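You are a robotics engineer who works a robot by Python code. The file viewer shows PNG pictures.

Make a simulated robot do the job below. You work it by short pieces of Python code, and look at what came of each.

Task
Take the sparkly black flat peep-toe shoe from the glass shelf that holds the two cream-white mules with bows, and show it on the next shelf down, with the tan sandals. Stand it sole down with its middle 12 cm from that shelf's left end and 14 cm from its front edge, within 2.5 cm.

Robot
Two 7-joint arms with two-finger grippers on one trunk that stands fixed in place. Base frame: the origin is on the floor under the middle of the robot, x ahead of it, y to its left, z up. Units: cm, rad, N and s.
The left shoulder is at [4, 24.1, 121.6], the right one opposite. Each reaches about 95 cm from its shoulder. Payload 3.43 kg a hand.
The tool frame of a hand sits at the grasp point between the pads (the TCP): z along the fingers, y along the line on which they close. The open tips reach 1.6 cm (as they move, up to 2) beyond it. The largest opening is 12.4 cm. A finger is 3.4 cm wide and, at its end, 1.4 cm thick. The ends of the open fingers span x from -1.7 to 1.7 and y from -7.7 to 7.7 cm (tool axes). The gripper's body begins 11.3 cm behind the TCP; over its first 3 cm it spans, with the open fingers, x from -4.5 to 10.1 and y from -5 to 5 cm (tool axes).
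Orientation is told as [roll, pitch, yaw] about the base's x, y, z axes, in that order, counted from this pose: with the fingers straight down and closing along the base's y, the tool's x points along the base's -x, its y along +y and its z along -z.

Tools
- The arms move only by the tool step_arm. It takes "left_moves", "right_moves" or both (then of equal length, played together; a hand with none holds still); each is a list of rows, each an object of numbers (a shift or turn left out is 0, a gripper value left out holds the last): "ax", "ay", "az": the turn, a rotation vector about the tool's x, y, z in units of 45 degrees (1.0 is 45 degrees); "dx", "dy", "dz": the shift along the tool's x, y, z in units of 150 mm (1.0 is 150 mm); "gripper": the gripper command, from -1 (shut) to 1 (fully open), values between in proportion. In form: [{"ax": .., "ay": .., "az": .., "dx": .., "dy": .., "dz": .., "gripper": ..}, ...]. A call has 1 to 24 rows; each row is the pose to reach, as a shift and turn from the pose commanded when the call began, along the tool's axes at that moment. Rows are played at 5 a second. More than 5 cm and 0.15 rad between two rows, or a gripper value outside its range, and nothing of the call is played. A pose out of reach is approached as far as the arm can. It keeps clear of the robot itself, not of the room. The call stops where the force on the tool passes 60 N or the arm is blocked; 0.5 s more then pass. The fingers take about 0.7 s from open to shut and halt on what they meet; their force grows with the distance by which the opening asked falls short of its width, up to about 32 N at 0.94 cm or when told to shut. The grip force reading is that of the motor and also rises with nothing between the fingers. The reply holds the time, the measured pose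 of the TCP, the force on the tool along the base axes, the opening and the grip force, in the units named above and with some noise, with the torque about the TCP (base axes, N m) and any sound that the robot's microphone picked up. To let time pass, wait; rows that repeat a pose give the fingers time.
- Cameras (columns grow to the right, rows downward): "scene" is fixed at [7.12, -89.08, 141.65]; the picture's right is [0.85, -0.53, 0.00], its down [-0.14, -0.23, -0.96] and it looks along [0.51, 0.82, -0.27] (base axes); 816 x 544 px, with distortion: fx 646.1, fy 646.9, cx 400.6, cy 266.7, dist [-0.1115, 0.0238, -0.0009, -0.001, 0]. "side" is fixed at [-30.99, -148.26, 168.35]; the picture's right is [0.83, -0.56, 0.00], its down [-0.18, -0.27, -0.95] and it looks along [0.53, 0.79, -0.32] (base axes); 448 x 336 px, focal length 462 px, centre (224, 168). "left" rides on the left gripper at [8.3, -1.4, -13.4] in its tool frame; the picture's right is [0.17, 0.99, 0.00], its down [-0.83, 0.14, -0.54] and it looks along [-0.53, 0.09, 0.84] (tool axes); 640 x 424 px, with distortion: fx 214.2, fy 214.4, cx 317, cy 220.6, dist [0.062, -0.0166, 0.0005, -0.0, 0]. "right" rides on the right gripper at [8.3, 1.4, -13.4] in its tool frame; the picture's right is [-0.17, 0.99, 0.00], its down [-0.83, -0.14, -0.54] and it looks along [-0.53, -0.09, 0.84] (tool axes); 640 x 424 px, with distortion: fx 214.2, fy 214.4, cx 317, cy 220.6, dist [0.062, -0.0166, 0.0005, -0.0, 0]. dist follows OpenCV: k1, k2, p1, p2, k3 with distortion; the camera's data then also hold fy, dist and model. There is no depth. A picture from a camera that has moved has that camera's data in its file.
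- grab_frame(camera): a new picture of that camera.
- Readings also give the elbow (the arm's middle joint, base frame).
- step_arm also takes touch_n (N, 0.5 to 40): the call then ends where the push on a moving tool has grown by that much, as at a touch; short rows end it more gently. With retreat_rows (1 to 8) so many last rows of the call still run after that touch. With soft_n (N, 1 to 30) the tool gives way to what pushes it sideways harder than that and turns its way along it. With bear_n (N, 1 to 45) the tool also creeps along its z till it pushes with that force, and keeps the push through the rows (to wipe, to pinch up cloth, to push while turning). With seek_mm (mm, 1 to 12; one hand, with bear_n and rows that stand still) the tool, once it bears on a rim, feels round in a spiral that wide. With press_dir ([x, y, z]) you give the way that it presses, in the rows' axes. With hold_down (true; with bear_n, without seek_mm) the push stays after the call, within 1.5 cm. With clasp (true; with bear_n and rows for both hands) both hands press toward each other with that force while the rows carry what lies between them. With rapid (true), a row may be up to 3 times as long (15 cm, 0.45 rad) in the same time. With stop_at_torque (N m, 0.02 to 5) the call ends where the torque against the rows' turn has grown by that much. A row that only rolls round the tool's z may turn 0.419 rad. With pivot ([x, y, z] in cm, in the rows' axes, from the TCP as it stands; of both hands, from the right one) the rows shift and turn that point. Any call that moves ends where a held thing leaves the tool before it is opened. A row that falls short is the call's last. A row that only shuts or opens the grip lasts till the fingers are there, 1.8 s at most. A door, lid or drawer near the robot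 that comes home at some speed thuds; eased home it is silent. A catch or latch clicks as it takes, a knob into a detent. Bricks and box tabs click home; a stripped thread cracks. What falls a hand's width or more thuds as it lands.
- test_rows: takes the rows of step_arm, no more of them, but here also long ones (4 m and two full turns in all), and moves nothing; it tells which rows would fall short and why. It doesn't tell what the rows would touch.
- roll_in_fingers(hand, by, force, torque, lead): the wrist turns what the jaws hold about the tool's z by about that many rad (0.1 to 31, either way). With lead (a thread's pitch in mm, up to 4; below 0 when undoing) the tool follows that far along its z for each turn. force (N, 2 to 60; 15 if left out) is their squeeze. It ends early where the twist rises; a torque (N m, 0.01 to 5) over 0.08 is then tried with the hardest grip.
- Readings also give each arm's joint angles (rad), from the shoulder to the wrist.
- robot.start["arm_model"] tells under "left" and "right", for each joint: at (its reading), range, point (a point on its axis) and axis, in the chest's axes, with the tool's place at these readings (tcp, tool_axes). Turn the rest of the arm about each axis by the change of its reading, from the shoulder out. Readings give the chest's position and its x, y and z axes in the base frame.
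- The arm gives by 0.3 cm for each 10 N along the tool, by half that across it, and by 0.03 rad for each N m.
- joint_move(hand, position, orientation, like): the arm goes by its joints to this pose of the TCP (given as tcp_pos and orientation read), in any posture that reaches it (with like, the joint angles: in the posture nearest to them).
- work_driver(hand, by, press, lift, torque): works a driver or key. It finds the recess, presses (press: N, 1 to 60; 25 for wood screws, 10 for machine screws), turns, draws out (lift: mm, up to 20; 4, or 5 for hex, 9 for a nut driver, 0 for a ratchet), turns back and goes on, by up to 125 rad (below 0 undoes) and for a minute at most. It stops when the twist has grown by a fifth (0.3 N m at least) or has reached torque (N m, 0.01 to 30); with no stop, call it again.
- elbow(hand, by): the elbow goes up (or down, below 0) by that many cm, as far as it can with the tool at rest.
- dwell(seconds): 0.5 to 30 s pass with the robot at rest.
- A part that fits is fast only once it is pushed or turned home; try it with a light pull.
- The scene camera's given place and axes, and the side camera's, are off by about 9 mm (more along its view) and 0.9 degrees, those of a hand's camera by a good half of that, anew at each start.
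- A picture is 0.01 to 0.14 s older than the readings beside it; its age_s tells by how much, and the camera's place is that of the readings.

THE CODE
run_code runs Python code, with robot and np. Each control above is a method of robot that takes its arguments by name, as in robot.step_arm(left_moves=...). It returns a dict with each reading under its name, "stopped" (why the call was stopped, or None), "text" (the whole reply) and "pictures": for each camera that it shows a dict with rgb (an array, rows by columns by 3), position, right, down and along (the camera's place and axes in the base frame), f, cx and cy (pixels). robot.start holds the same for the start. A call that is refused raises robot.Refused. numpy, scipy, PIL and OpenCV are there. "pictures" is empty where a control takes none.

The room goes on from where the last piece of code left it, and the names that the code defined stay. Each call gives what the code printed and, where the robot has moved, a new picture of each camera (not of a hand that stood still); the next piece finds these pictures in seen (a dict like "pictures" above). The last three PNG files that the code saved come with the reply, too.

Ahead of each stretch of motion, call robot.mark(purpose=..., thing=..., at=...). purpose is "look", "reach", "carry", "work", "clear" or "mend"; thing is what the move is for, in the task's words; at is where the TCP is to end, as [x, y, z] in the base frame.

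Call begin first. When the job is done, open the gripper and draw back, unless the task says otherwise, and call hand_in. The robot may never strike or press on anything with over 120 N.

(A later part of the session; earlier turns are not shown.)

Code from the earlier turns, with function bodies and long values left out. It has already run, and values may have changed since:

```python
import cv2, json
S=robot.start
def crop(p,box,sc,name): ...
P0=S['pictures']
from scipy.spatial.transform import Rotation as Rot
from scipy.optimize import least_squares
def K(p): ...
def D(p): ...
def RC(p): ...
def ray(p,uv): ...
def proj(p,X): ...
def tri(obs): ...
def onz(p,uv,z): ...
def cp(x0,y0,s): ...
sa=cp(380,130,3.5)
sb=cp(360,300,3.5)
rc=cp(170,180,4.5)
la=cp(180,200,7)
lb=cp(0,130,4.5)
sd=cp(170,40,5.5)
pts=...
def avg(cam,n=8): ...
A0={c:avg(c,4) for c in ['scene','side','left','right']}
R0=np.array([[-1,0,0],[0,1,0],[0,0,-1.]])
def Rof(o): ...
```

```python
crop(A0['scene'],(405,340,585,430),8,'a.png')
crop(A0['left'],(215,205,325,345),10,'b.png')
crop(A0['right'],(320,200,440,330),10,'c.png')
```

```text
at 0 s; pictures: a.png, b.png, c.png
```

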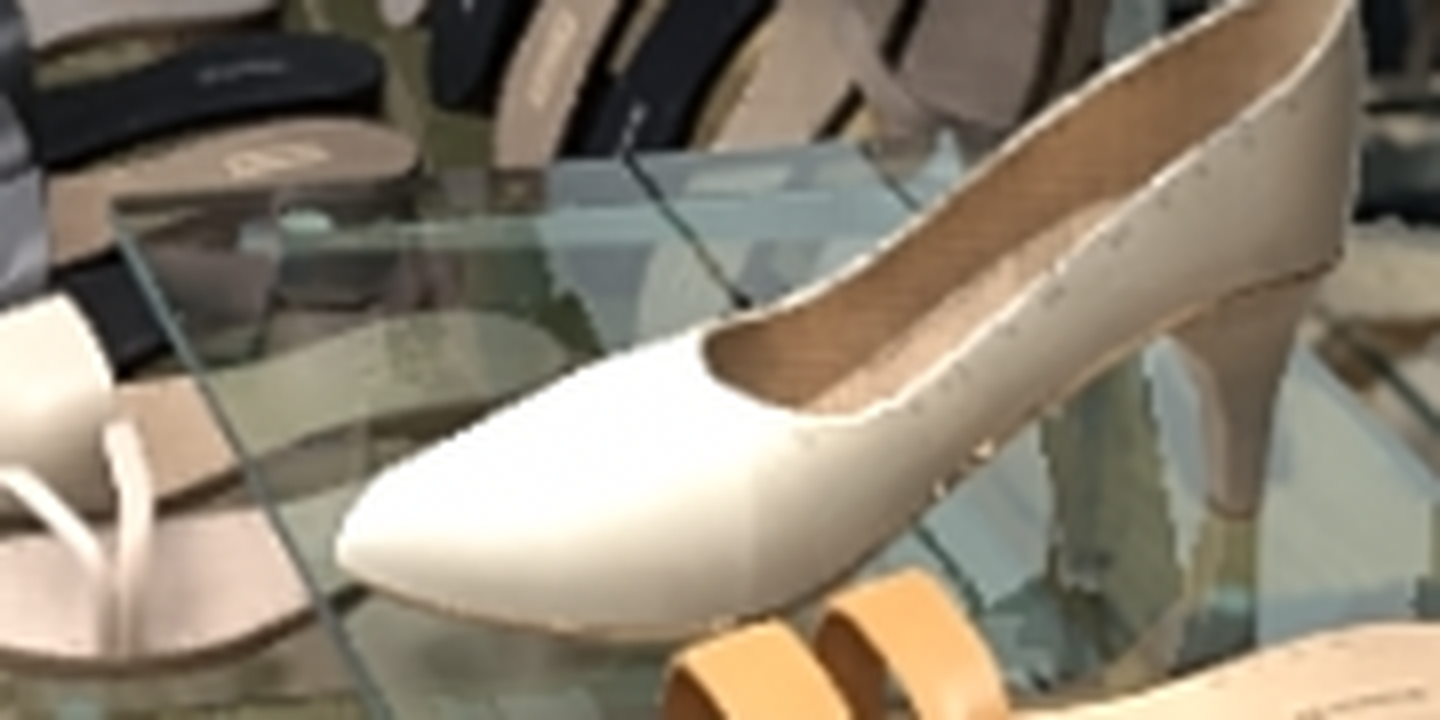

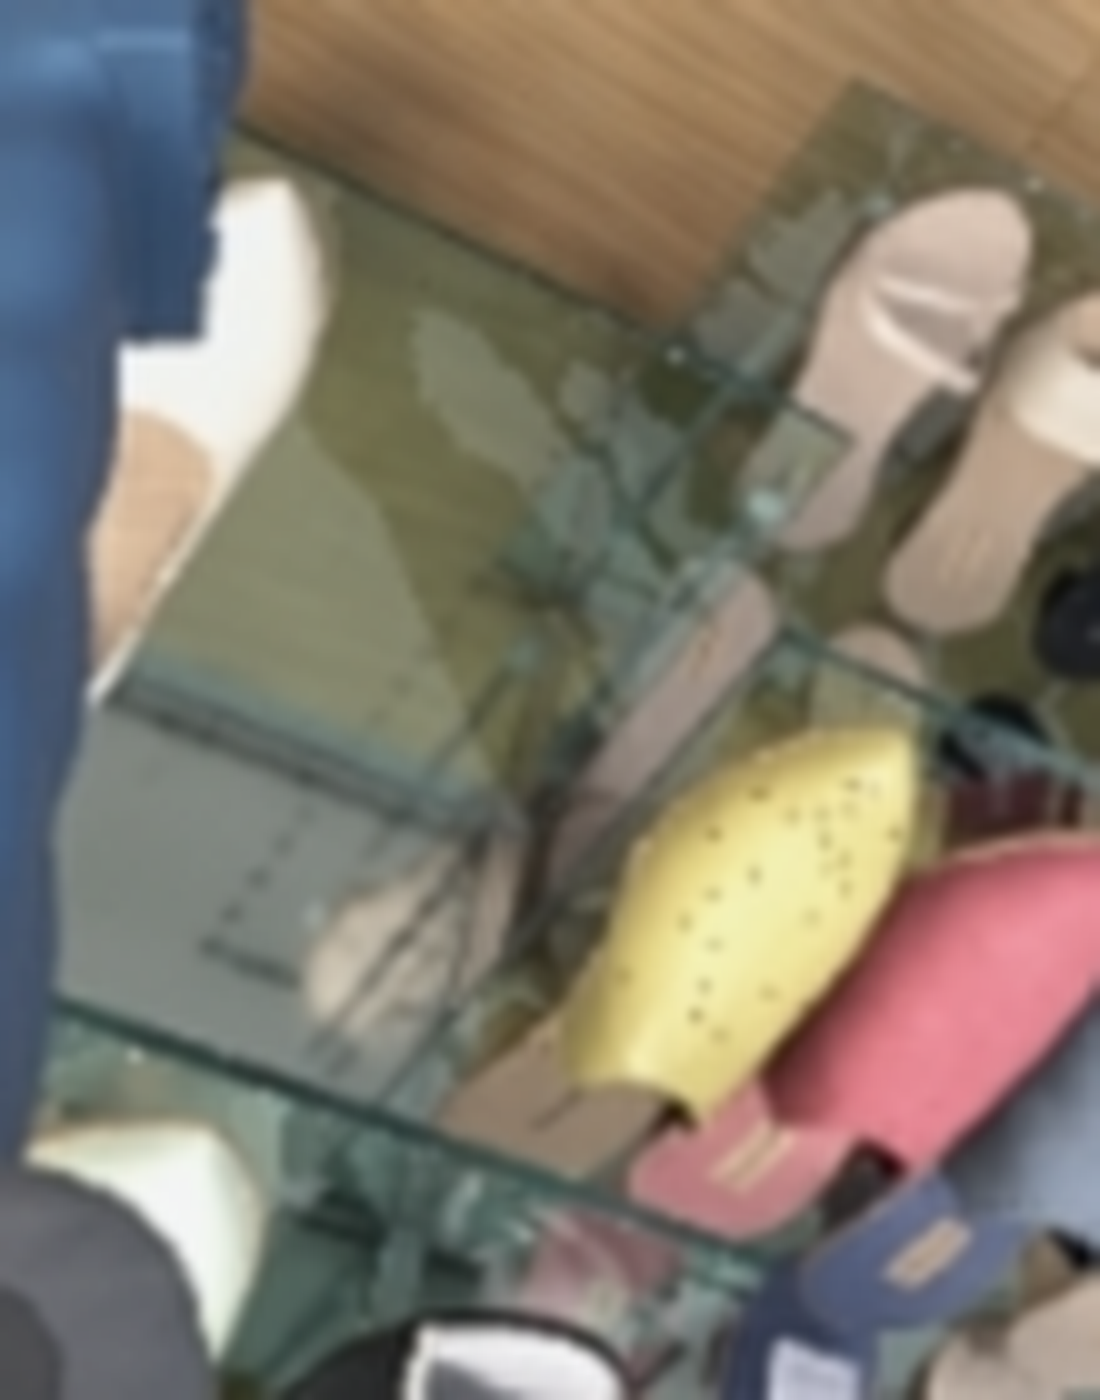

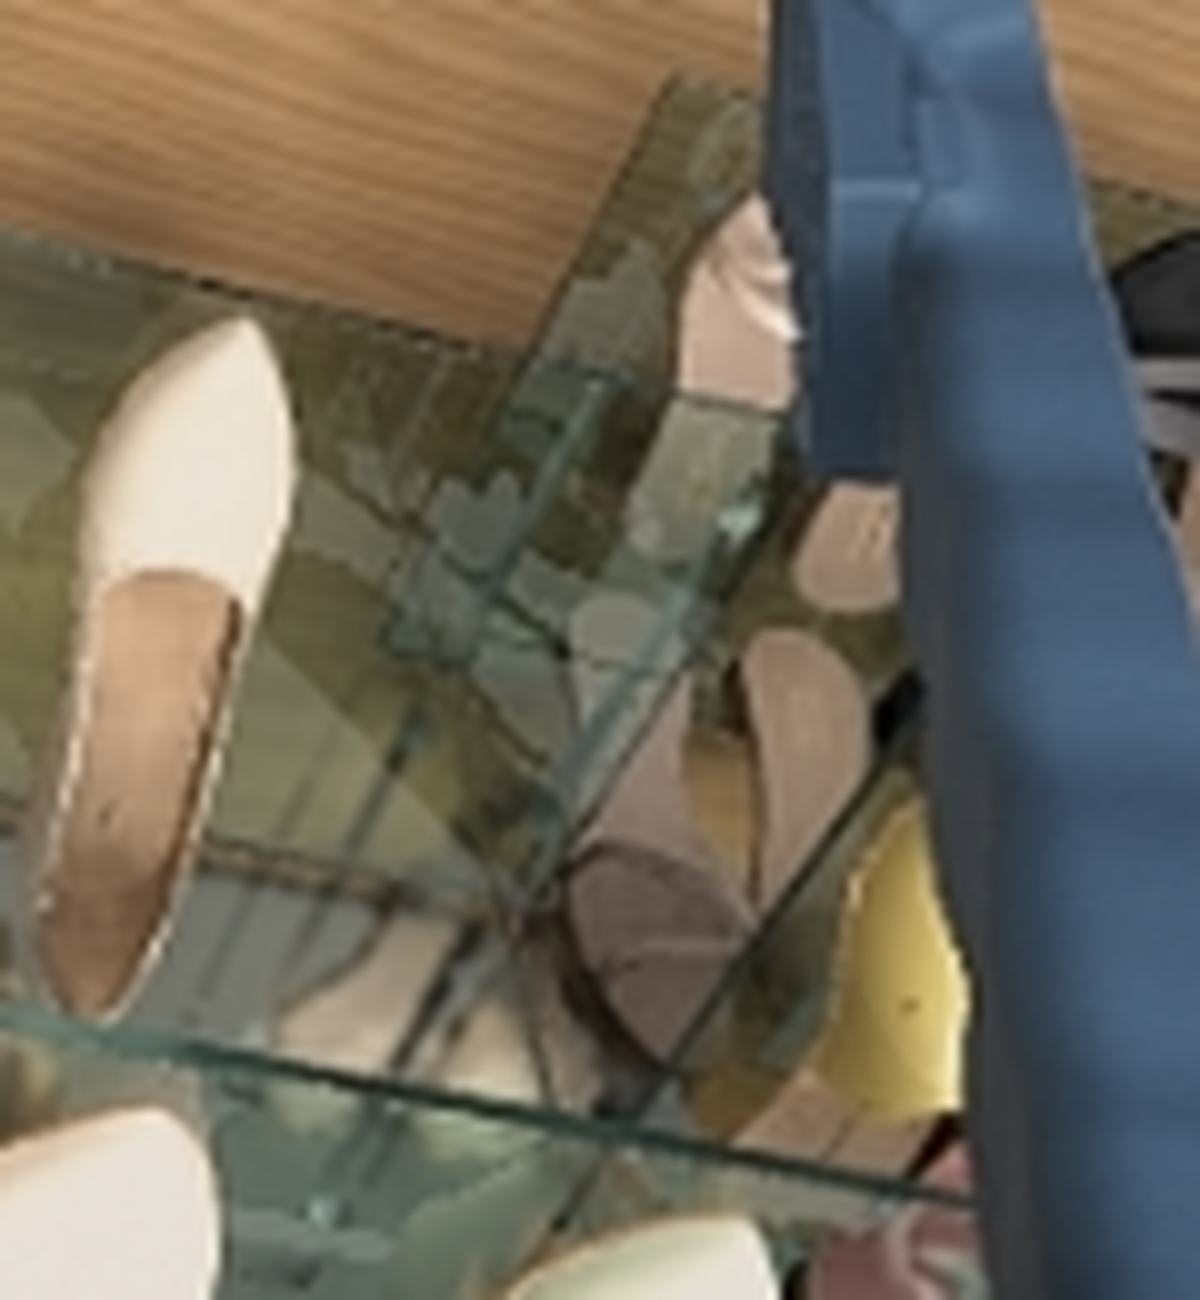

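```python
crop(A0['scene'],(0,0,816,544),2,'a.png')
crop(A0['left'],(0,0,640,424),2.5,'b.png')
crop(A0['right'],(0,0,640,424),2.5,'c.png')
```

```text
at 0 s; pictures: a.png, b.png, c.png
```

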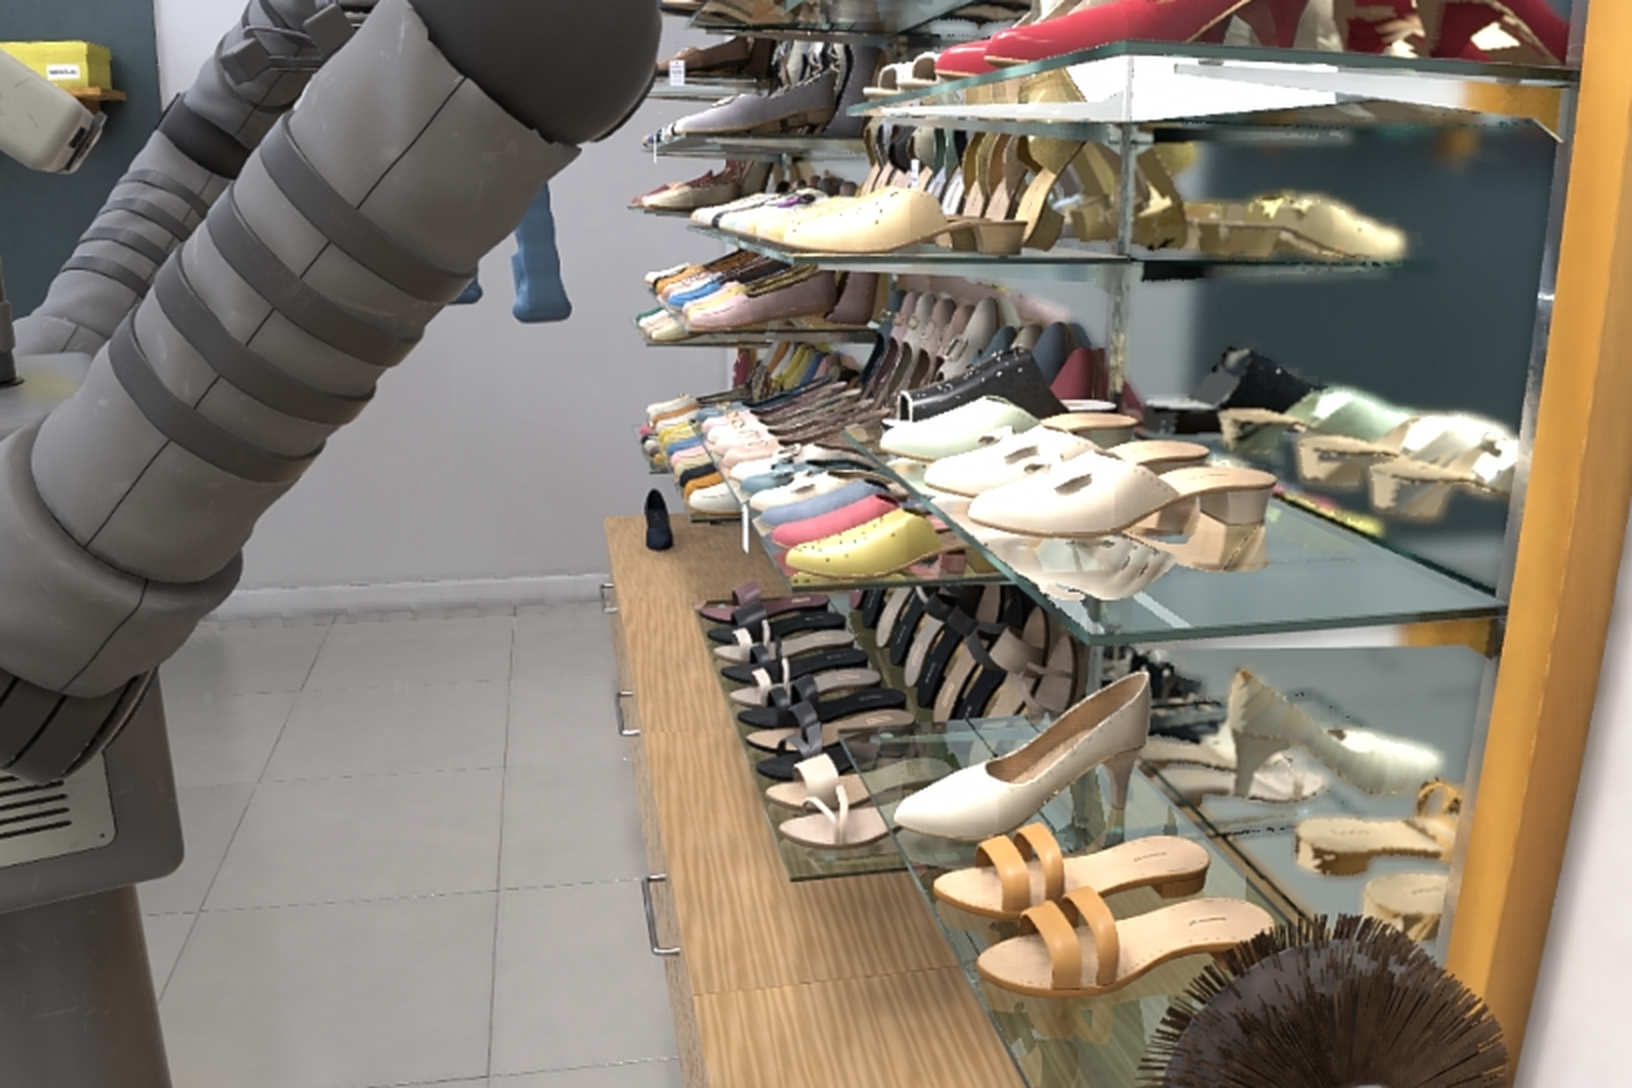

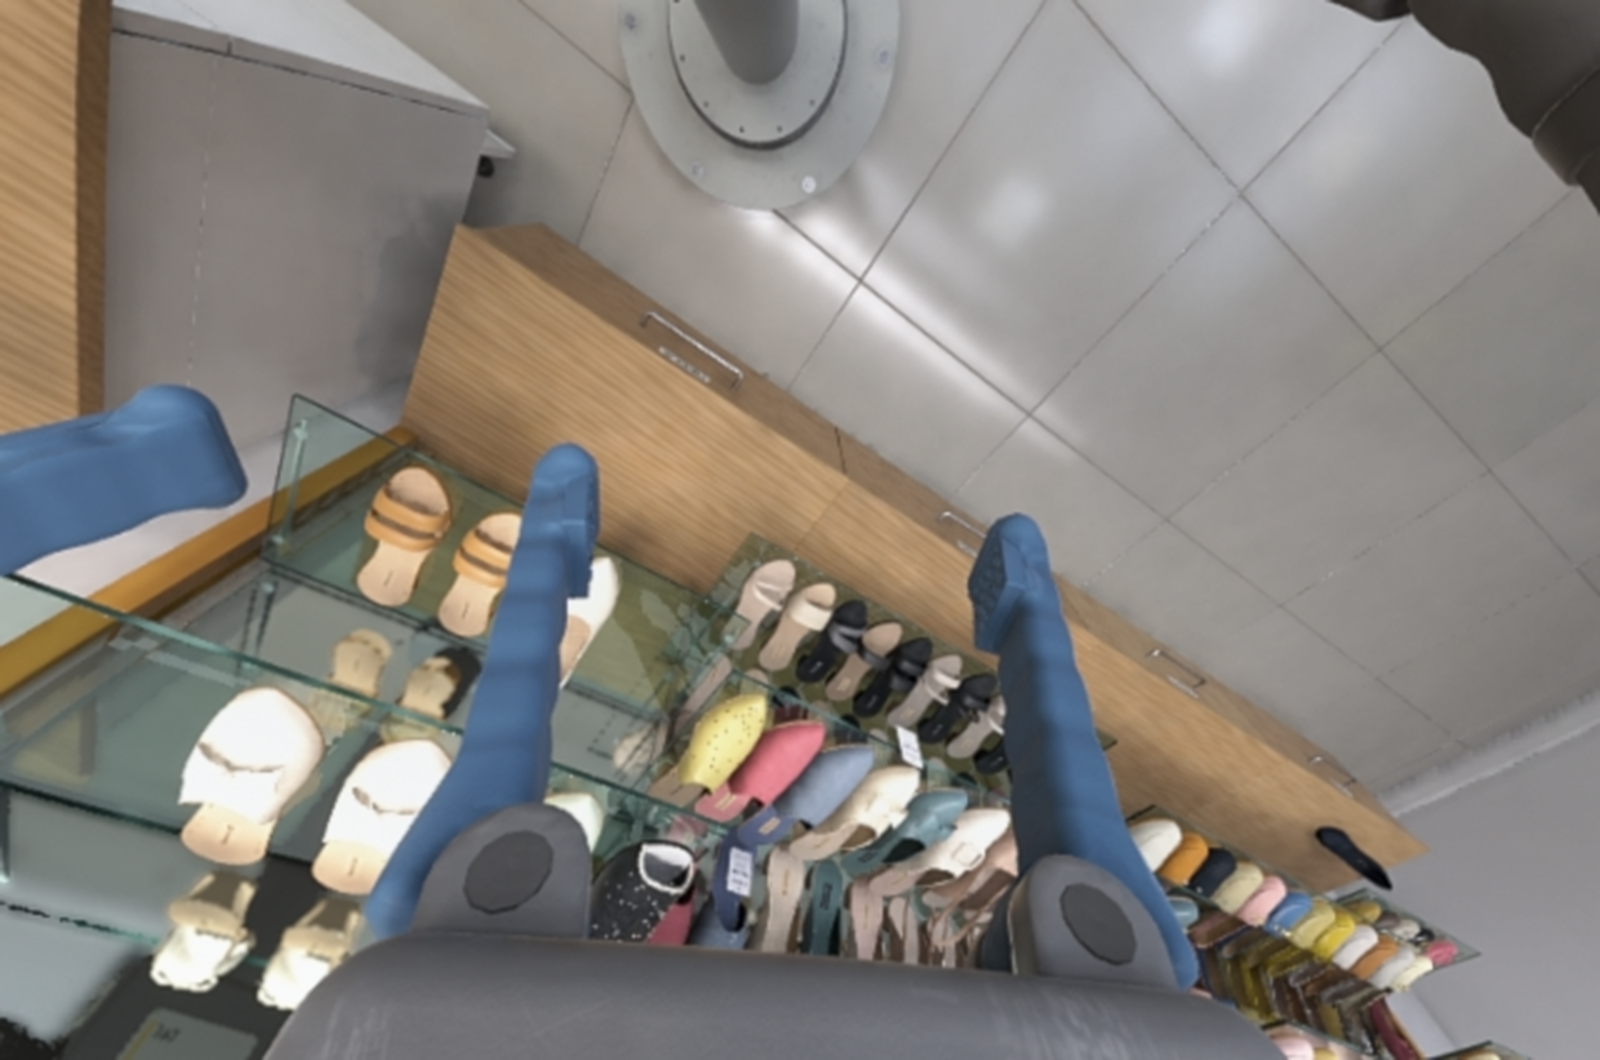

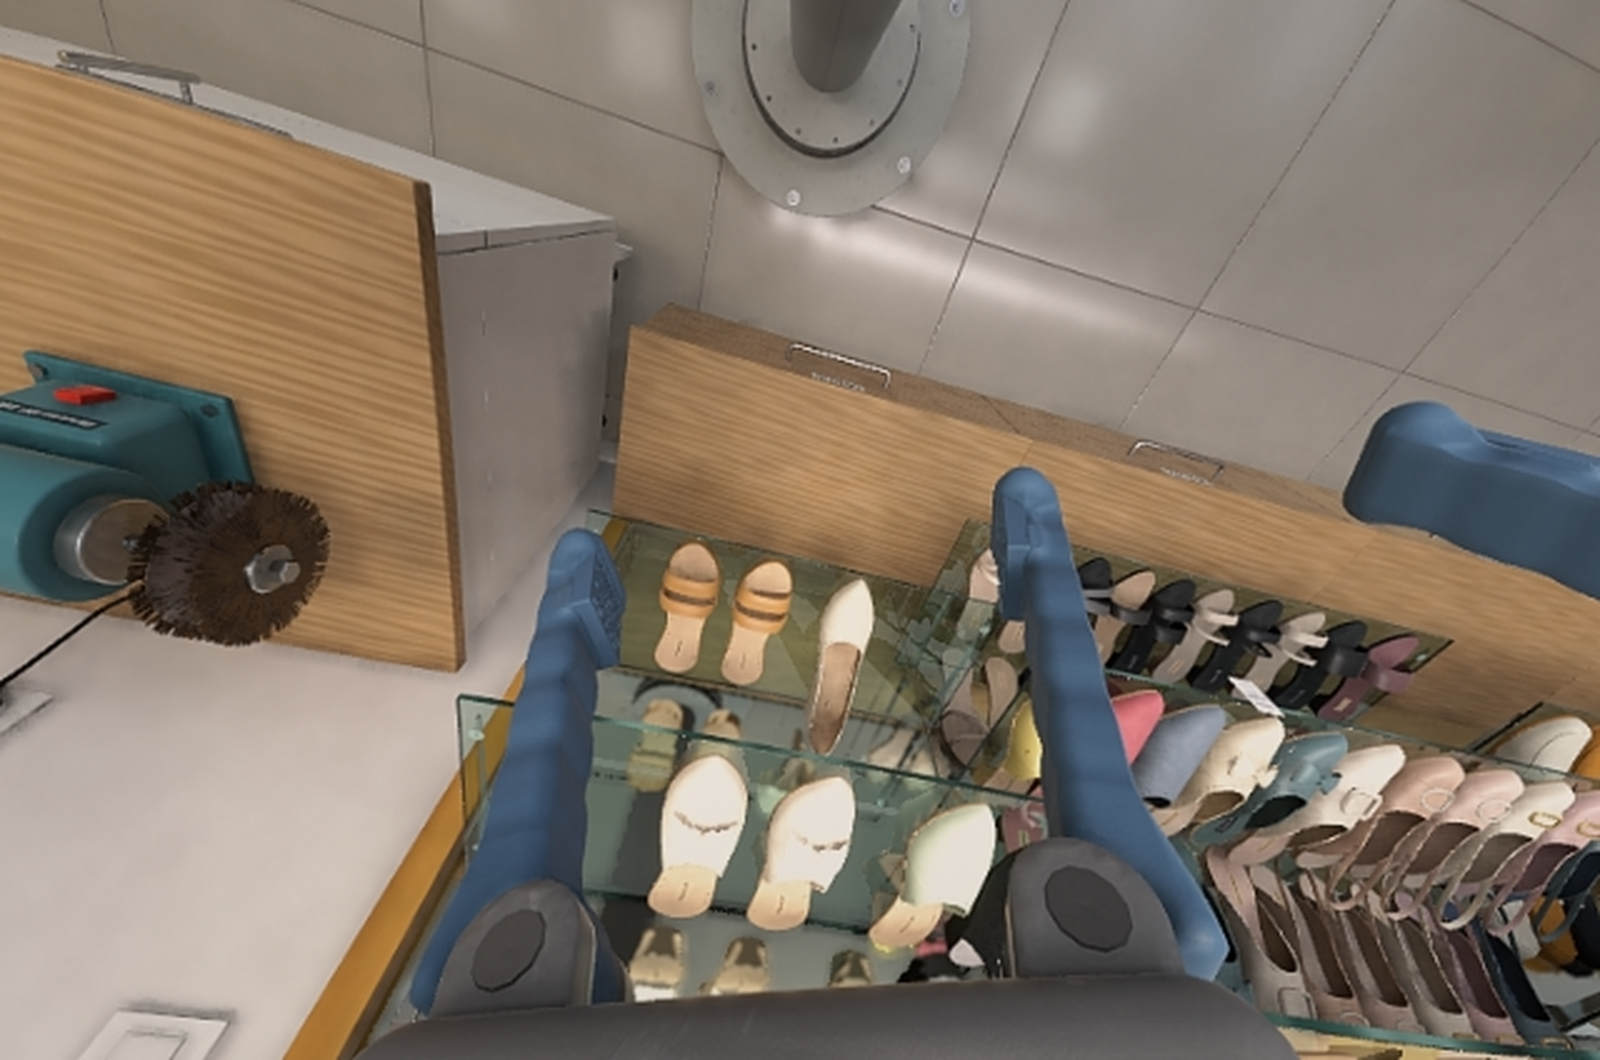

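```python
s2=cp(0,0,2);h25=cp(0,0,2.5);s8=cp(405,340,8);l10=cp(215,205,10);r10=cp(320,200,10);s7=cp(410,150,7)
for c,l in dict(left=[h25(1167,520),h25(1281,607),h25(1376,678),h25(1490,469),h25(1577,567)],scene=[s2(490,1075),s2(499,890),s2(505,767),s2(201,911),s2(259,784)]).items():
    print(c,[onz(A0[c],u,0) for u in l])
V={c:(c,A0[c]) for c in A0}   # views: name->(camera,picture)
O={k:dict(v) for k,v in pts.items()}
for k in ['black_toe','U_fl','black_heel','black_top']: O.pop(k)
O['S_fl']=dict(scene=s8(108,204),left=l10(853,438),side=sd(265,880))
O['S_pad']=dict(scene=s8(305,221),left=l10(765,503),right=r10(738,518))
O['M_fl']=dict(scene=s7(82,455))
O.update({'F0':dict(left=h25(633,94),right=h25(722,153)),'F1':dict(left=h25(860,281),right=h25(973,239)),'F2':dict(left=h25(1030,415),right=h25(1197,309)),
'F3':dict(left=h25(1167,520),right=h25(1403,372),scene=s2(490,1075)),'F4':dict(left=h25(1281,607),scene=s2(499,890)),'F5':dict(left=h25(1376,678),scene=s2(505,767)),
'FG4':dict(left=h25(1490,469),scene=s2(201,911)),'FG5':dict(left=h25(1577,567),scene=s2(259,784)),
'bolt1':dict(left=h25(809,185),right=h25(904,164)),'bolt2':dict(left=h25(697,172),right=h25(794,197)),'bolt3':dict(left=h25(884,57),right=h25(956,7)),
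'cab_r':dict(left=h25(457,225),right=h25(632,325)),'cab_l':dict(left=h25(1427,850),scene=s2(605,517)),
'low_fl':dict(left=h25(1116,742),right=h25(1452,641)),
'Y_fr':dict(scene=sa(57,572),left=l10(785,628),side=sd(200,690)),
})
KN=[]  # known points: view, X, uv, sigma px
def tip(r,h,s,z=1.6,y=6.95): return np.array(r[h+'_tcp_pos'])+Rof(r[h+'_orientation'])@[0,y*s,z]
KN+= [('scene',tip(S,'right',-1),(270.7,160.5),1.2),('scene',tip(S,'right',1),(228,151.5),1.5),('side',tip(S,'left',1),(110.7,103.9),.8),('side',tip(S,'left',-1),(127.1,110.1),.8)]
CAMS=['scene','side','left','right']
def corr(p,c):
    q=dict(p);R=RC(p);q['position']=np.array(p['position'])+R.T@c[:3]
    R2=Rot.from_rotvec(c[3:]).as_matrix()@R
    q['right'],q['down'],q['along']=R2;return q
def bundle(extra=None):
    names=[k for k in O if len(O[k])>1]
    X0=[tri([(V[v][1],uv) for v,uv in O[k].items()])[0] for k in names]
    x0=np.r_[np.zeros(24),np.ravel(X0)]
    def unpack(x):
        C={c:x[6*i:6*i+6] for i,c in enumerate(CAMS)}
        return C,{v:corr(p,C[c]) for v,(c,p) in V.items()},dict(zip(names,x[24:].reshape(-1,3)))
    def f(x):
        C,W,X=unpack(x);r=[]
        for c in CAMS:
            k=1 if c in('scene','side') else .55
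            r+=list(C[c][:3]/(np.array([.55,.55,.9])*k))+list(C[c][3:]/(np.radians(.6)*k))
        for k in names:
            sg=1.5 if 'toe' in k or 'top' in k else .6
            for v,uv in O[k].items(): r+=list((proj(W[v],X[k])[0]-uv)/sg)
            if k[0]=='F': r.append(X[k][2]/.2)
        for v,Xk,uv,sg in KN: r+=list((proj(W[v],Xk)[0]-uv)/sg)
        r.append((X['S_fl'][2]-X['S_fr'][2])/.15); r.append((X['cab_r'][2]-X['cab_l'][2])/.3)
        if extra: r+=extra(C,W,X)
        return np.array(r)
    s=least_squares(f,x0,loss='soft_l1',x_scale='jac')
    C,W,X=unpack(s.x)
    sd_=np.sqrt(np.diag(np.linalg.inv(s.jac.T@s.jac)))[24:].reshape(-1,3)
    for c in CAMS: print(c,C[c][:3],np.degrees(C[c][3:]))
    for k,e in zip(names,sd_): print(k,X[k],'+-',e,{v:np.round(proj(W[v],X[k])[0]-uv,1).tolist() for v,uv in O[k].items()})
    for v,Xk,uv,sg in KN: print(v,proj(W[v],Xk)[0]-uv)
    return C,W,X
C,W,X=bundle()
```

```text
left [array([ 75.24, 143.75,   0.  ]), array([ 96.07, 199.33,   0.  ]), array([115.96, 253.57,   0.  ]), array([ 39.65, 219.74,   0.  ]), array([ 60.32, 275.22,   0.  ])]
scene [array([55.42, 86.36,  0.  ]), array([ 76.17, 141.02,   0.  ]), array([ 96.66, 195.45,   0.  ]), array([ 20.72, 163.12,   0.  ]), array([ 41.38, 216.63,   0.  ])]
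scene [-2.53  1.1  12.76] [-3.41  1.17  1.07]
side [-0.67  0.47 24.08] [-1.12  1.43  1.17]
left [-5.56  0.42  1.1 ] [-0.62 -0.54  1.5 ]
right [-0.25  0.32  1.58] [-0.2   0.61  2.4 ]
M_fr [ 51.91 -35.23 119.94] +- [0.64 1.14 0.49] {'scene': [0.6, -0.8], 'right': [0.2, -8.7], 'side': [-2.6, 2.3]}
S_fl [68.7  13.4  94.56] +- [1.16 0.85 1.17] {'scene': [-0.2, 6.2], 'left': [0.1, 1.1], 'side': [0.1, -0.1]}
S_fr [ 52.32 -35.23  94.38] +- [0.7  1.25 1.15] {'right': [-0.0, 0.5], 'left': [0.0, -1.0], 'side': [0.1, -3.3]}
low_fr [62.21 10.6  83.67] +- [1.07 0.84 1.55] {'scene': [-1.7, 2.4], 'right': [0.3, 2.1], 'left': [-1.3, 0.9], 'side': [0.2, -0.9]}
pump_toe [62.31 -4.8  96.04] +- [0.97 0.75 1.12] {'scene': [-0.6, 0.5], 'right': [0.0, 1.1], 'left': [-0.3, 0.2], 'side': [0.3, -0.2]}
sand1_toe [ 55.81 -23.59  95.83] +- [0.8  0.99 1.12] {'scene': [1.0, -0.5], 'right': [-0.9, -0.4], 'left': [1.7, -1.7], 'side': [-0.7, -0.2]}
sand2_toe [ 58.88 -14.74  96.13] +- [0.9  0.87 1.13] {'scene': [-0.0, 0.3], 'right': [-0.0, 0.3], 'side': [-0.3, -0.6]}
mule1_toe [ 58.17 -17.52 122.45] +- [0.82 0.75 0.53] {'scene': [0.5, -4.8], 'right': [-1.3, -0.4], 'left': [1.5, -1.4], 'side': [0.4, 0.2]}
mule2_toe [ 61.28  -8.6  122.38] +- [0.92 0.65 0.49] {'scene': [-0.2, -0.7], 'right': [-0.7, 0.5], 'left': [0.7, -0.9], 'side': [0.8, 0.3]}
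green_toe [ 64.72   2.34 122.74] +- [1.09 0.68 0.57] {'scene': [-1.7, 1.8], 'right': [-0.6, 2.4], 'left': [-0.1, 1.4], 'side': [-0.2, 1.6]}
yellow_toe [ 63.83  14.83 111.48] +- [1.17 0.98 0.81] {'scene': [-1.5, 1.5], 'left': [-0.7, 3.6], 'side': [0.6, -0.7]}
pink_toe [ 65.5   20.92 111.66] +- [1.35 1.18 1.06] {'scene': [-3.0, 3.8], 'left': [-2.3, 2.1], 'right': [0.4, 3.8], 'side': [-0.4, 0.9]}
pump_top [ 81.2  -10.62 106.1 ] +- [1.51 0.95 0.95] {'scene': [-0.7, 0.6], 'right': [-0.4, 2.6], 'side': [0.3, 0.1]}
mule1_logo [ 73.72 -22.25 123.85] +- [1.22 0.93 0.5 ] {'scene': [0.1, -0.6], 'right': [-0.8, -0.3], 'left': [0.5, -0.1]}
sand1_logo [ 70.8  -27.88  96.47] +- [1.1  1.13 1.1 ] {'scene': [0.5, -0.4], 'right': [0.5, -1.4], 'left': [0.0, -1.8]}
sand2_logo [ 73.61 -19.85  96.75] +- [1.19 0.97 1.1 ] {'scene': [0.1, -0.0], 'right': [0.5, -0.2], 'left': [-0.2, -0.1]}
black_peeptop [ 72.25   9.89 125.61] +- [1.38 0.87 0.53] {'scene': [-1.1, 1.1], 'left': [-0.5, 5.2], 'side': [0.4, 1.9]}
U_fr [ 53.74 -33.25 146.49] +- [0.99 1.41 0.52] {'scene': [-0.1, -0.1], 'side': [0.4, 0.1]}
S_pad [71.79 10.54 95.52] +- [1.31 0.83 1.18] {'scene': [-1.1, 1.1], 'left': [-2.3, 2.0], 'right': [0.2, 3.0]}
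F0 [ 14.73 -30.57   0.01] +- [1.12 1.47 0.2 ] {'left': [1.1, 0.1], 'right': [-4.4, 0.0]}
F1 [34.21 26.31  0.01] +- [1.03 1.58 0.2 ] {'left': [1.2, 0.4], 'right': [-2.9, -0.2]}
F2 [53.26 82.27  0.01] +- [1.3  1.69 0.2 ] {'left': [0.9, 0.5], 'right': [-0.8, -0.3]}
F3 [ 70.35 135.66  -0.05] +- [1.87 2.34 0.21] {'left': [-0.0, -2.0], 'right': [-0.2, -2.9], 'scene': [0.6, -38.4]}
F4 [ 89.03 189.49  -0.05] +- [2.36 3.46 0.21] {'left': [-0.5, -1.9], 'scene': [-0.0, -14.1]}
F5 [107.84 243.39  -0.02] +- [2.88 4.69 0.2 ] {'left': [-0.1, -0.4], 'scene': [0.1, -0.3]}
FG4 [ 25.4  199.42  -0.05] +- [2.12 3.83 0.21] {'left': [-0.3, -16.5], 'scene': [0.1, -4.1]}
FG5 [ 49.15 259.23   0.  ] +- [2.87 5.23 0.2 ] {'left': [0.5, -6.0], 'scene': [6.3, 0.1]}
bolt1 [20.34  8.11 23.48] +- [0.91 1.09 4.46] {'left': [-0.0, 0.1], 'right': [-0.0, -0.1]}
bolt2 [ 23.96 -12.31  24.7 ] +- [0.91 1.14 4.33] {'left': [0.1, -0.2], 'right': [0.0, 0.2]}
bolt3 [ 0.31 15.65 21.46] +- [1.41 1.28 4.82] {'left': [-0.2, 1.0], 'right': [-0.1, -0.9]}
cab_r [ 36.93 -30.55  73.15] +- [ 2.7   8.57 17.  ] {'left': [-0.4, -0.5], 'right': [6.9, 0.5]}
cab_l [115.95 187.18  73.25] +- [13.38 33.57 17.01] {'left': [-0.1, 10.6], 'scene': [-0.3, 11.7]}
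low_fl [92.74 90.79 75.54] +- [3.22 3.92 2.95] {'left': [0.1, -0.7], 'right': [0.0, 0.5]}
Y_fr [ 62.61  11.44 110.02] +- [1.08 0.81 0.75] {'scene': [-1.3, 0.4], 'left': [-0.3, 2.8], 'side': [0.9, -0.0]}
scene [7.69 0.04]
scene [1.49 3.  ]
side [-2.95  0.14]
side [-1.39  0.19]
at 0 s; pictures: none, as the robot has not moved
```

```python
O['F2']['scene']=s2(490,1075);O['F3']['scene']=s2(499,890);O['F4']['scene']=s2(505,767);O.pop('F5');O.pop('FG5')
O['FG4']['scene']=s2(259,784);O['FG3']=dict(left=h25(1380,349),scene=s2(201,911))
C,W,X=bundle()
```

```text
scene [-0.18  0.29 -0.13] [-0.57  0.41  0.36]
side [-0.23 -0.14 -0.12] [0.53 0.   0.13]
left [ 0.13  0.62 -0.75] [ 0.14 -0.12 -0.05]
right [-0.08 -0.08 -0.6 ] [-0.18 -0.02  0.61]
M_fr [ 56.12 -39.49 116.95] +- [0.27 0.32 0.22] {'scene': [0.1, 0.1], 'right': [0.0, 0.2], 'side': [-1.1, -0.0]}
S_fl [77.41 19.3  84.04] +- [0.39 0.45 0.31] {'scene': [0.3, 0.2], 'left': [0.1, -0.2], 'side': [-0.5, -1.2]}
S_fr [ 55.81 -39.48  84.05] +- [0.35 0.37 0.31] {'right': [-0.3, -0.1], 'left': [0.2, -0.1], 'side': [0.2, -0.2]}
low_fr [70.11 16.92 69.22] +- [0.38 0.44 0.37] {'scene': [-0.0, -0.2], 'right': [-0.2, -0.0], 'left': [0.2, -0.1], 'side': [0.2, 0.4]}
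pump_toe [69.29 -2.82 85.68] +- [0.45 0.47 0.45] {'scene': [-0.2, -0.3], 'right': [-0.1, -0.2], 'left': [0.0, 0.0], 'side': [0.6, 0.5]}
sand1_toe [ 60.73 -25.62  86.34] +- [0.4  0.42 0.4 ] {'scene': [-0.3, -0.1], 'right': [-1.3, 0.4], 'left': [0.6, 0.1], 'side': [0.1, 0.4]}
sand2_toe [ 64.77 -14.92  86.32] +- [0.52 0.57 0.51] {'scene': [-0.2, 0.1], 'right': [-0.0, 0.2], 'side': [0.3, -0.1]}
mule1_toe [ 63.49 -18.82 118.6 ] +- [0.31 0.34 0.26] {'scene': [-0.2, -0.3], 'right': [-0.3, -0.3], 'left': [0.1, 0.3], 'side': [0.5, 0.7]}
mule2_toe [ 67.63  -8.03 118.48] +- [0.34 0.35 0.28] {'scene': [-0.1, -0.1], 'right': [0.5, -0.3], 'left': [-0.3, -0.1], 'side': [0.8, -0.0]}
green_toe [ 72.51   5.36 118.59] +- [0.4  0.39 0.31] {'scene': [-0.1, 0.1], 'right': [0.1, -0.2], 'left': [-0.2, 0.7], 'side': [-0.1, 0.9]}
yellow_toe [ 71.89  21.22 103.93] +- [0.53 0.62 0.43] {'scene': [-0.5, 0.6], 'left': [-0.3, 0.9], 'side': [0.1, -0.2]}
pink_toe [ 75.02  29.56 104.  ] +- [0.55 0.61 0.46] {'scene': [-0.3, 0.5], 'left': [-0.5, 1.0], 'right': [0.2, 0.2], 'side': [-0.4, 0.4]}
pump_top [ 91.93 -10.63  97.9 ] +- [0.74 0.64 0.53] {'scene': [-0.5, 0.1], 'right': [-0.1, 0.4], 'side': [0.7, 0.1]}
mule1_logo [ 81.94 -24.92 120.44] +- [0.32 0.33 0.28] {'scene': [-0.2, 0.4], 'right': [-0.1, 0.3], 'left': [-0.0, 0.2]}
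sand1_logo [ 79.11 -31.32  86.82] +- [0.38 0.36 0.36] {'scene': [0.2, -0.2], 'right': [0.2, -0.4], 'left': [0.0, -0.3]}
sand2_logo [ 82.59 -21.69  86.85] +- [0.38 0.36 0.36] {'scene': [0.1, -0.1], 'right': [0.1, -0.5], 'left': [-0.1, 0.0]}
black_peeptop [ 81.79  14.44 121.47] +- [0.51 0.5  0.37] {'scene': [0.1, -0.8], 'left': [0.1, -0.2], 'side': [0.1, 1.5]}
U_fr [ 56.03 -39.49 148.51] +- [0.76 0.88 0.21] {'scene': [0.0, 0.0], 'side': [-0.1, -0.0]}
S_pad [81.98 16.51 83.63] +- [0.39 0.42 0.35] {'scene': [0.2, -0.1], 'left': [-0.1, -0.1], 'right': [0.2, -0.4]}
F0 [ 13.26 -24.07   0.01] +- [0.63 0.58 0.2 ] {'left': [0.2, 0.2], 'right': [-0.2, -0.1]}
F1 [34.3  32.56  0.  ] +- [0.61 0.6  0.2 ] {'left': [0.1, 0.1], 'right': [-0.1, -0.0]}
F2 [55.22 89.12  0.02] +- [0.66 0.73 0.2 ] {'left': [-0.1, 0.1], 'right': [0.2, 0.2], 'scene': [-0.1, 0.2]}
F3 [ 76.01 145.49  -0.01] +- [0.8  1.04 0.2 ] {'left': [-0.1, -0.1], 'right': [0.0, 0.0], 'scene': [-0.0, -0.0]}
F4 [ 96.74 201.8    0.  ] +- [1.03 1.52 0.2 ] {'left': [0.2, -0.4], 'scene': [0.2, -0.0]}
FG4 [ 40.12 222.39  -0.01] +- [0.94 1.69 0.2 ] {'left': [-0.2, -0.0], 'scene': [-0.1, -0.2]}
bolt1 [18.91 15.32  3.98] +- [0.61 0.65 3.37] {'left': [0.0, -0.2], 'right': [0.0, 0.2]}
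bolt2 [22.58 -8.8   4.52] +- [0.61 0.61 3.36] {'left': [0.1, -0.3], 'right': [0.1, 0.3]}
bolt3 [-4.34 24.73  1.72] +- [0.88 0.78 3.29] {'left': [-0.1, 0.3], 'right': [-0.1, -0.3]}
cab_r [ 39.29 -39.25  45.18] +- [0.51 0.68 1.28] {'left': [-0.0, -0.3], 'right': [0.2, 0.3]}
cab_l [149.93 259.    45.2 ] +- [2.18 4.28 1.28] {'left': [0.1, -0.2], 'scene': [0.2, -0.0]}
low_fl [103.11 105.75  69.97] +- [2.17 2.81 2.07] {'left': [-0.0, 0.0], 'right': [-0.0, -0.0]}
Y_fr [ 70.18  16.95 102.28] +- [0.33 0.39 0.26] {'scene': [-0.5, 0.0], 'left': [-0.1, 0.6], 'side': [0.4, 0.6]}
FG3 [ 19.59 166.6    0.01] +- [0.78 1.23 0.2 ] {'left': [0.1, 0.1], 'scene': [-0.0, 0.1]}
scene [-0.11 -0.16]
scene [-0.16  0.08]
side [-0.31 -0.34]
side [ 0.06 -0.65]
at 0 s; pictures: none, as the robot has not moved
```

```python
th=np.radians(20.28)
RS=np.array([[np.cos(th),np.sin(th),0],[-np.sin(th),np.cos(th),0],[0,0,1]])  # columns: a (in), b (left), z
OS=np.r_[X['S_fl'][:2],0]
def toS(x): return (np.array(x)-OS)@RS
def toB(s): return OS+np.array(s,float)@RS.T
for k in X: print(k,toS(X[k]))
def onb(p,uv,b):
    o,d=ray(p,uv);o=toS(o);d=d@RS;return o+d*(b-o[1])/d[1]
print('M_fl',toS(onz(W['scene'],s7(82,455),116.95)))
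print('M_br',toS(onz(W['scene'],sa(1305,603),116.95)))
print('S_bl',toS(onz(W['scene'],s8(858,142),84.04)), toS(onz(W['right'],r10(522,912),84.04)))
print('S_br',toS(onz(W['left'],lb(472,420),84.04)))
print('U_fl',onb(W['scene'],s2(848,108),0),onb(W['scene'],s2(848,108),3))
for n,uv in dict(toe=s7(215,425),peeptop=s7(295,320),mid=s7(450,275),top=s7(700,170),top2=s7(735,178),rear=s7(870,390),heel=s7(1037,368)).items():
    print(n,[onb(W['scene'],uv,b) for b in(-7,-5,-3,-1)])
for n,uv in dict(toe=la(625,955),peepR=la(540,965),peepL=la(683,1010),peeptop=la(612,1098),edgeR=la(410,1060),edgeL=la(560,1230)).items():
    print(n,[toS(onz(W['left'],uv,z)) for z in(117.5,118.5,121.5,124)])
print('heel in right',[toS(onz(W['right'],rc(965,925),z)) for z in (118,119,120,121)])
for n,uv in dict(toe=rc(1012,638),wL=rc(1025,720),wR=rc(870,720),heel=rc(830,893),heelL=rc(915,855)).items(): print('green',n,[toS(onz(W['right'],uv,z)) for z in(118,120.5)])
for n,uv in dict(toe=r10(246,317),wL=r10(298,470),wR=r10(80,500)).items(): print('pump',n,[toS(onz(W['right'],uv,z)) for z in(85,87)])
crop(A0['right'],(340,300,440,400),12,'a.png')
crop(A0['left'],(215,310,315,390),14,'b.png')
crop(A0['side'],(215,95,305,150),16,'c.png')
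```

```text
M_fr [  0.41 -62.53 116.95]
S_fl [ 0.    0.   84.04]
S_fr [  0.12 -62.63  84.05]
low_fr [-6.02 -4.77 69.22]
pump_toe [  0.05 -23.57  85.68]
sand1_toe [ -0.08 -47.92  86.34]
sand2_toe [  0.   -36.48  86.32]
mule1_toe [  0.15 -40.58 118.6 ]
mule2_toe [  0.3  -29.03 118.48]
green_toe [  0.23 -14.78 118.59]
yellow_toe [ -5.85  -0.11 103.93]
pink_toe [ -5.8    8.79 104.  ]
pump_top [ 23.99 -23.05  97.9 ]
mule1_logo [ 19.57 -39.92 120.44]
sand1_logo [ 19.14 -46.9   86.82]
sand2_logo [ 19.06 -36.66  86.85]
black_peeptop [  5.79  -3.04 121.47]
U_fr [  0.32 -62.56 148.51]
S_pad [ 5.25 -1.03 83.63]
F0 [-45.15 -62.92   0.01]
F1 [-45.04  -2.51   0.  ]
F2 [-45.01  57.79   0.02]
F3 [-45.06 117.88  -0.01]
F4 [-45.13 177.88   0.  ]
FG4 [-105.37  177.57   -0.01]
bolt1 [-53.49 -24.02   3.98]
bolt2 [-41.69 -45.37   4.52]
bolt3 [-78.56 -23.24   1.72]
cab_r [-15.47 -68.13  45.18]
cab_l [-15.05 249.97  45.2 ]
low_fl [-5.86 90.   69.97]
Y_fr [ -5.97  -4.71 102.28]
FG3 [-105.29  118.12    0.01]
M_fl [  0.46   1.04 116.95]
M_br [ 28.53 -62.15 116.95]
S_bl [21.55  0.26 84.04] [28.73 -0.39 84.04]
S_br [ 27.99 -62.65  84.04]
U_fl [  0.33   0.   148.65] [  1.02   3.   148.82]
toe [array([  2.37,  -7.  , 119.22]), array([  2.89,  -5.  , 118.85]), array([  3.41,  -3.  , 118.47]), array([  3.93,  -1.  , 118.1 ])]
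peeptop [array([  4.59,  -7.  , 122.08]), array([  5.14,  -5.  , 121.75]), array([  5.7 ,  -3.  , 121.43]), array([  6.26,  -1.  , 121.11])]
mid [array([  9.  ,  -7.  , 123.23]), array([  9.63,  -5.  , 122.92]), array([ 10.26,  -3.  , 122.62]), array([ 10.89,  -1.  , 122.31])]
top [array([ 16.18,  -7.  , 126.02]), array([ 16.93,  -5.  , 125.76]), array([ 17.68,  -3.  , 125.5 ]), array([ 18.43,  -1.  , 125.25])]
top2 [array([ 17.23,  -7.  , 125.78]), array([ 18.  ,  -5.  , 125.52]), array([ 18.76,  -3.  , 125.26]), array([ 19.53,  -1.  , 125.  ])]
rear [array([ 21.6 ,  -7.  , 119.69]), array([ 22.44,  -5.  , 119.33]), array([ 23.29,  -3.  , 118.96]), array([ 24.13,  -1.  , 118.6 ])]
heel [array([ 26.71,  -7.  , 120.2 ]), array([ 27.63,  -5.  , 119.85]), array([ 28.56,  -3.  , 119.49]), array([ 29.49,  -1.  , 119.14])]
toe [array([  4.56,  -4.  , 117.5 ]), array([  2.87,  -4.67, 118.5 ]), array([ -2.19,  -6.66, 121.5 ]), array([ -6.4 ,  -8.32, 124.  ])]
peepR [array([  6.86,  -6.36, 117.5 ]), array([  5.1 ,  -6.95, 118.5 ]), array([ -0.18,  -8.72, 121.5 ]), array([ -4.57, -10.2 , 124.  ])]
peepL [array([  6.65,  -0.4 , 117.5 ]), array([  4.89,  -1.17, 118.5 ]), array([ -0.36,  -3.51, 121.5 ]), array([ -4.74,  -5.45, 124.  ])]
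peeptop [array([ 13.9 ,   0.31, 117.5 ]), array([ 11.92,  -0.49, 118.5 ]), array([  5.98,  -2.88, 121.5 ]), array([  1.03,  -4.88, 124.  ])]
edgeR [array([ 15.58,  -7.72, 117.5 ]), array([ 13.55,  -8.27, 118.5 ]), array([  7.45,  -9.91, 121.5 ]), array([  2.37, -11.28, 124.  ])]
edgeL [array([ 25.08,   3.56, 117.5 ]), array([ 22.75,   2.66, 118.5 ]), array([ 15.76,  -0.05, 121.5 ]), array([  9.93,  -2.3 , 124.  ])]
heel in right [array([ 32.02,  -2.98, 118.  ]), array([ 29.69,  -4.32, 119.  ]), array([ 27.37,  -5.65, 120.  ]), array([ 25.04,  -6.99, 121.  ])]
green toe [array([  1.09, -14.19, 118.  ]), array([ -2.24, -16.64, 120.5 ])]
green wL [array([  7.86, -10.16, 118.  ]), array([  3.99, -12.93, 120.5 ])]
green wR [array([ 10.45, -18.5 , 118.  ]), array([  6.37, -20.61, 120.5 ])]
green heel [array([ 30.47, -13.54, 118.  ]), array([ 24.78, -16.04, 120.5 ])]
green heelL [array([ 24.01, -10.07, 118.  ]), array([ 18.84, -12.84, 120.5 ])]
pump toe [array([  0.63, -23.28,  85.  ]), array([ -0.65, -23.95,  87.  ])]
pump wL [array([  6.87, -19.01,  85.  ]), array([  5.39, -19.81,  87.  ])]
pump wR [array([ 10.54, -26.62,  85.  ]), array([  8.95, -27.18,  87.  ])]
at 0 s; pictures: a.png, b.png, c.png
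```

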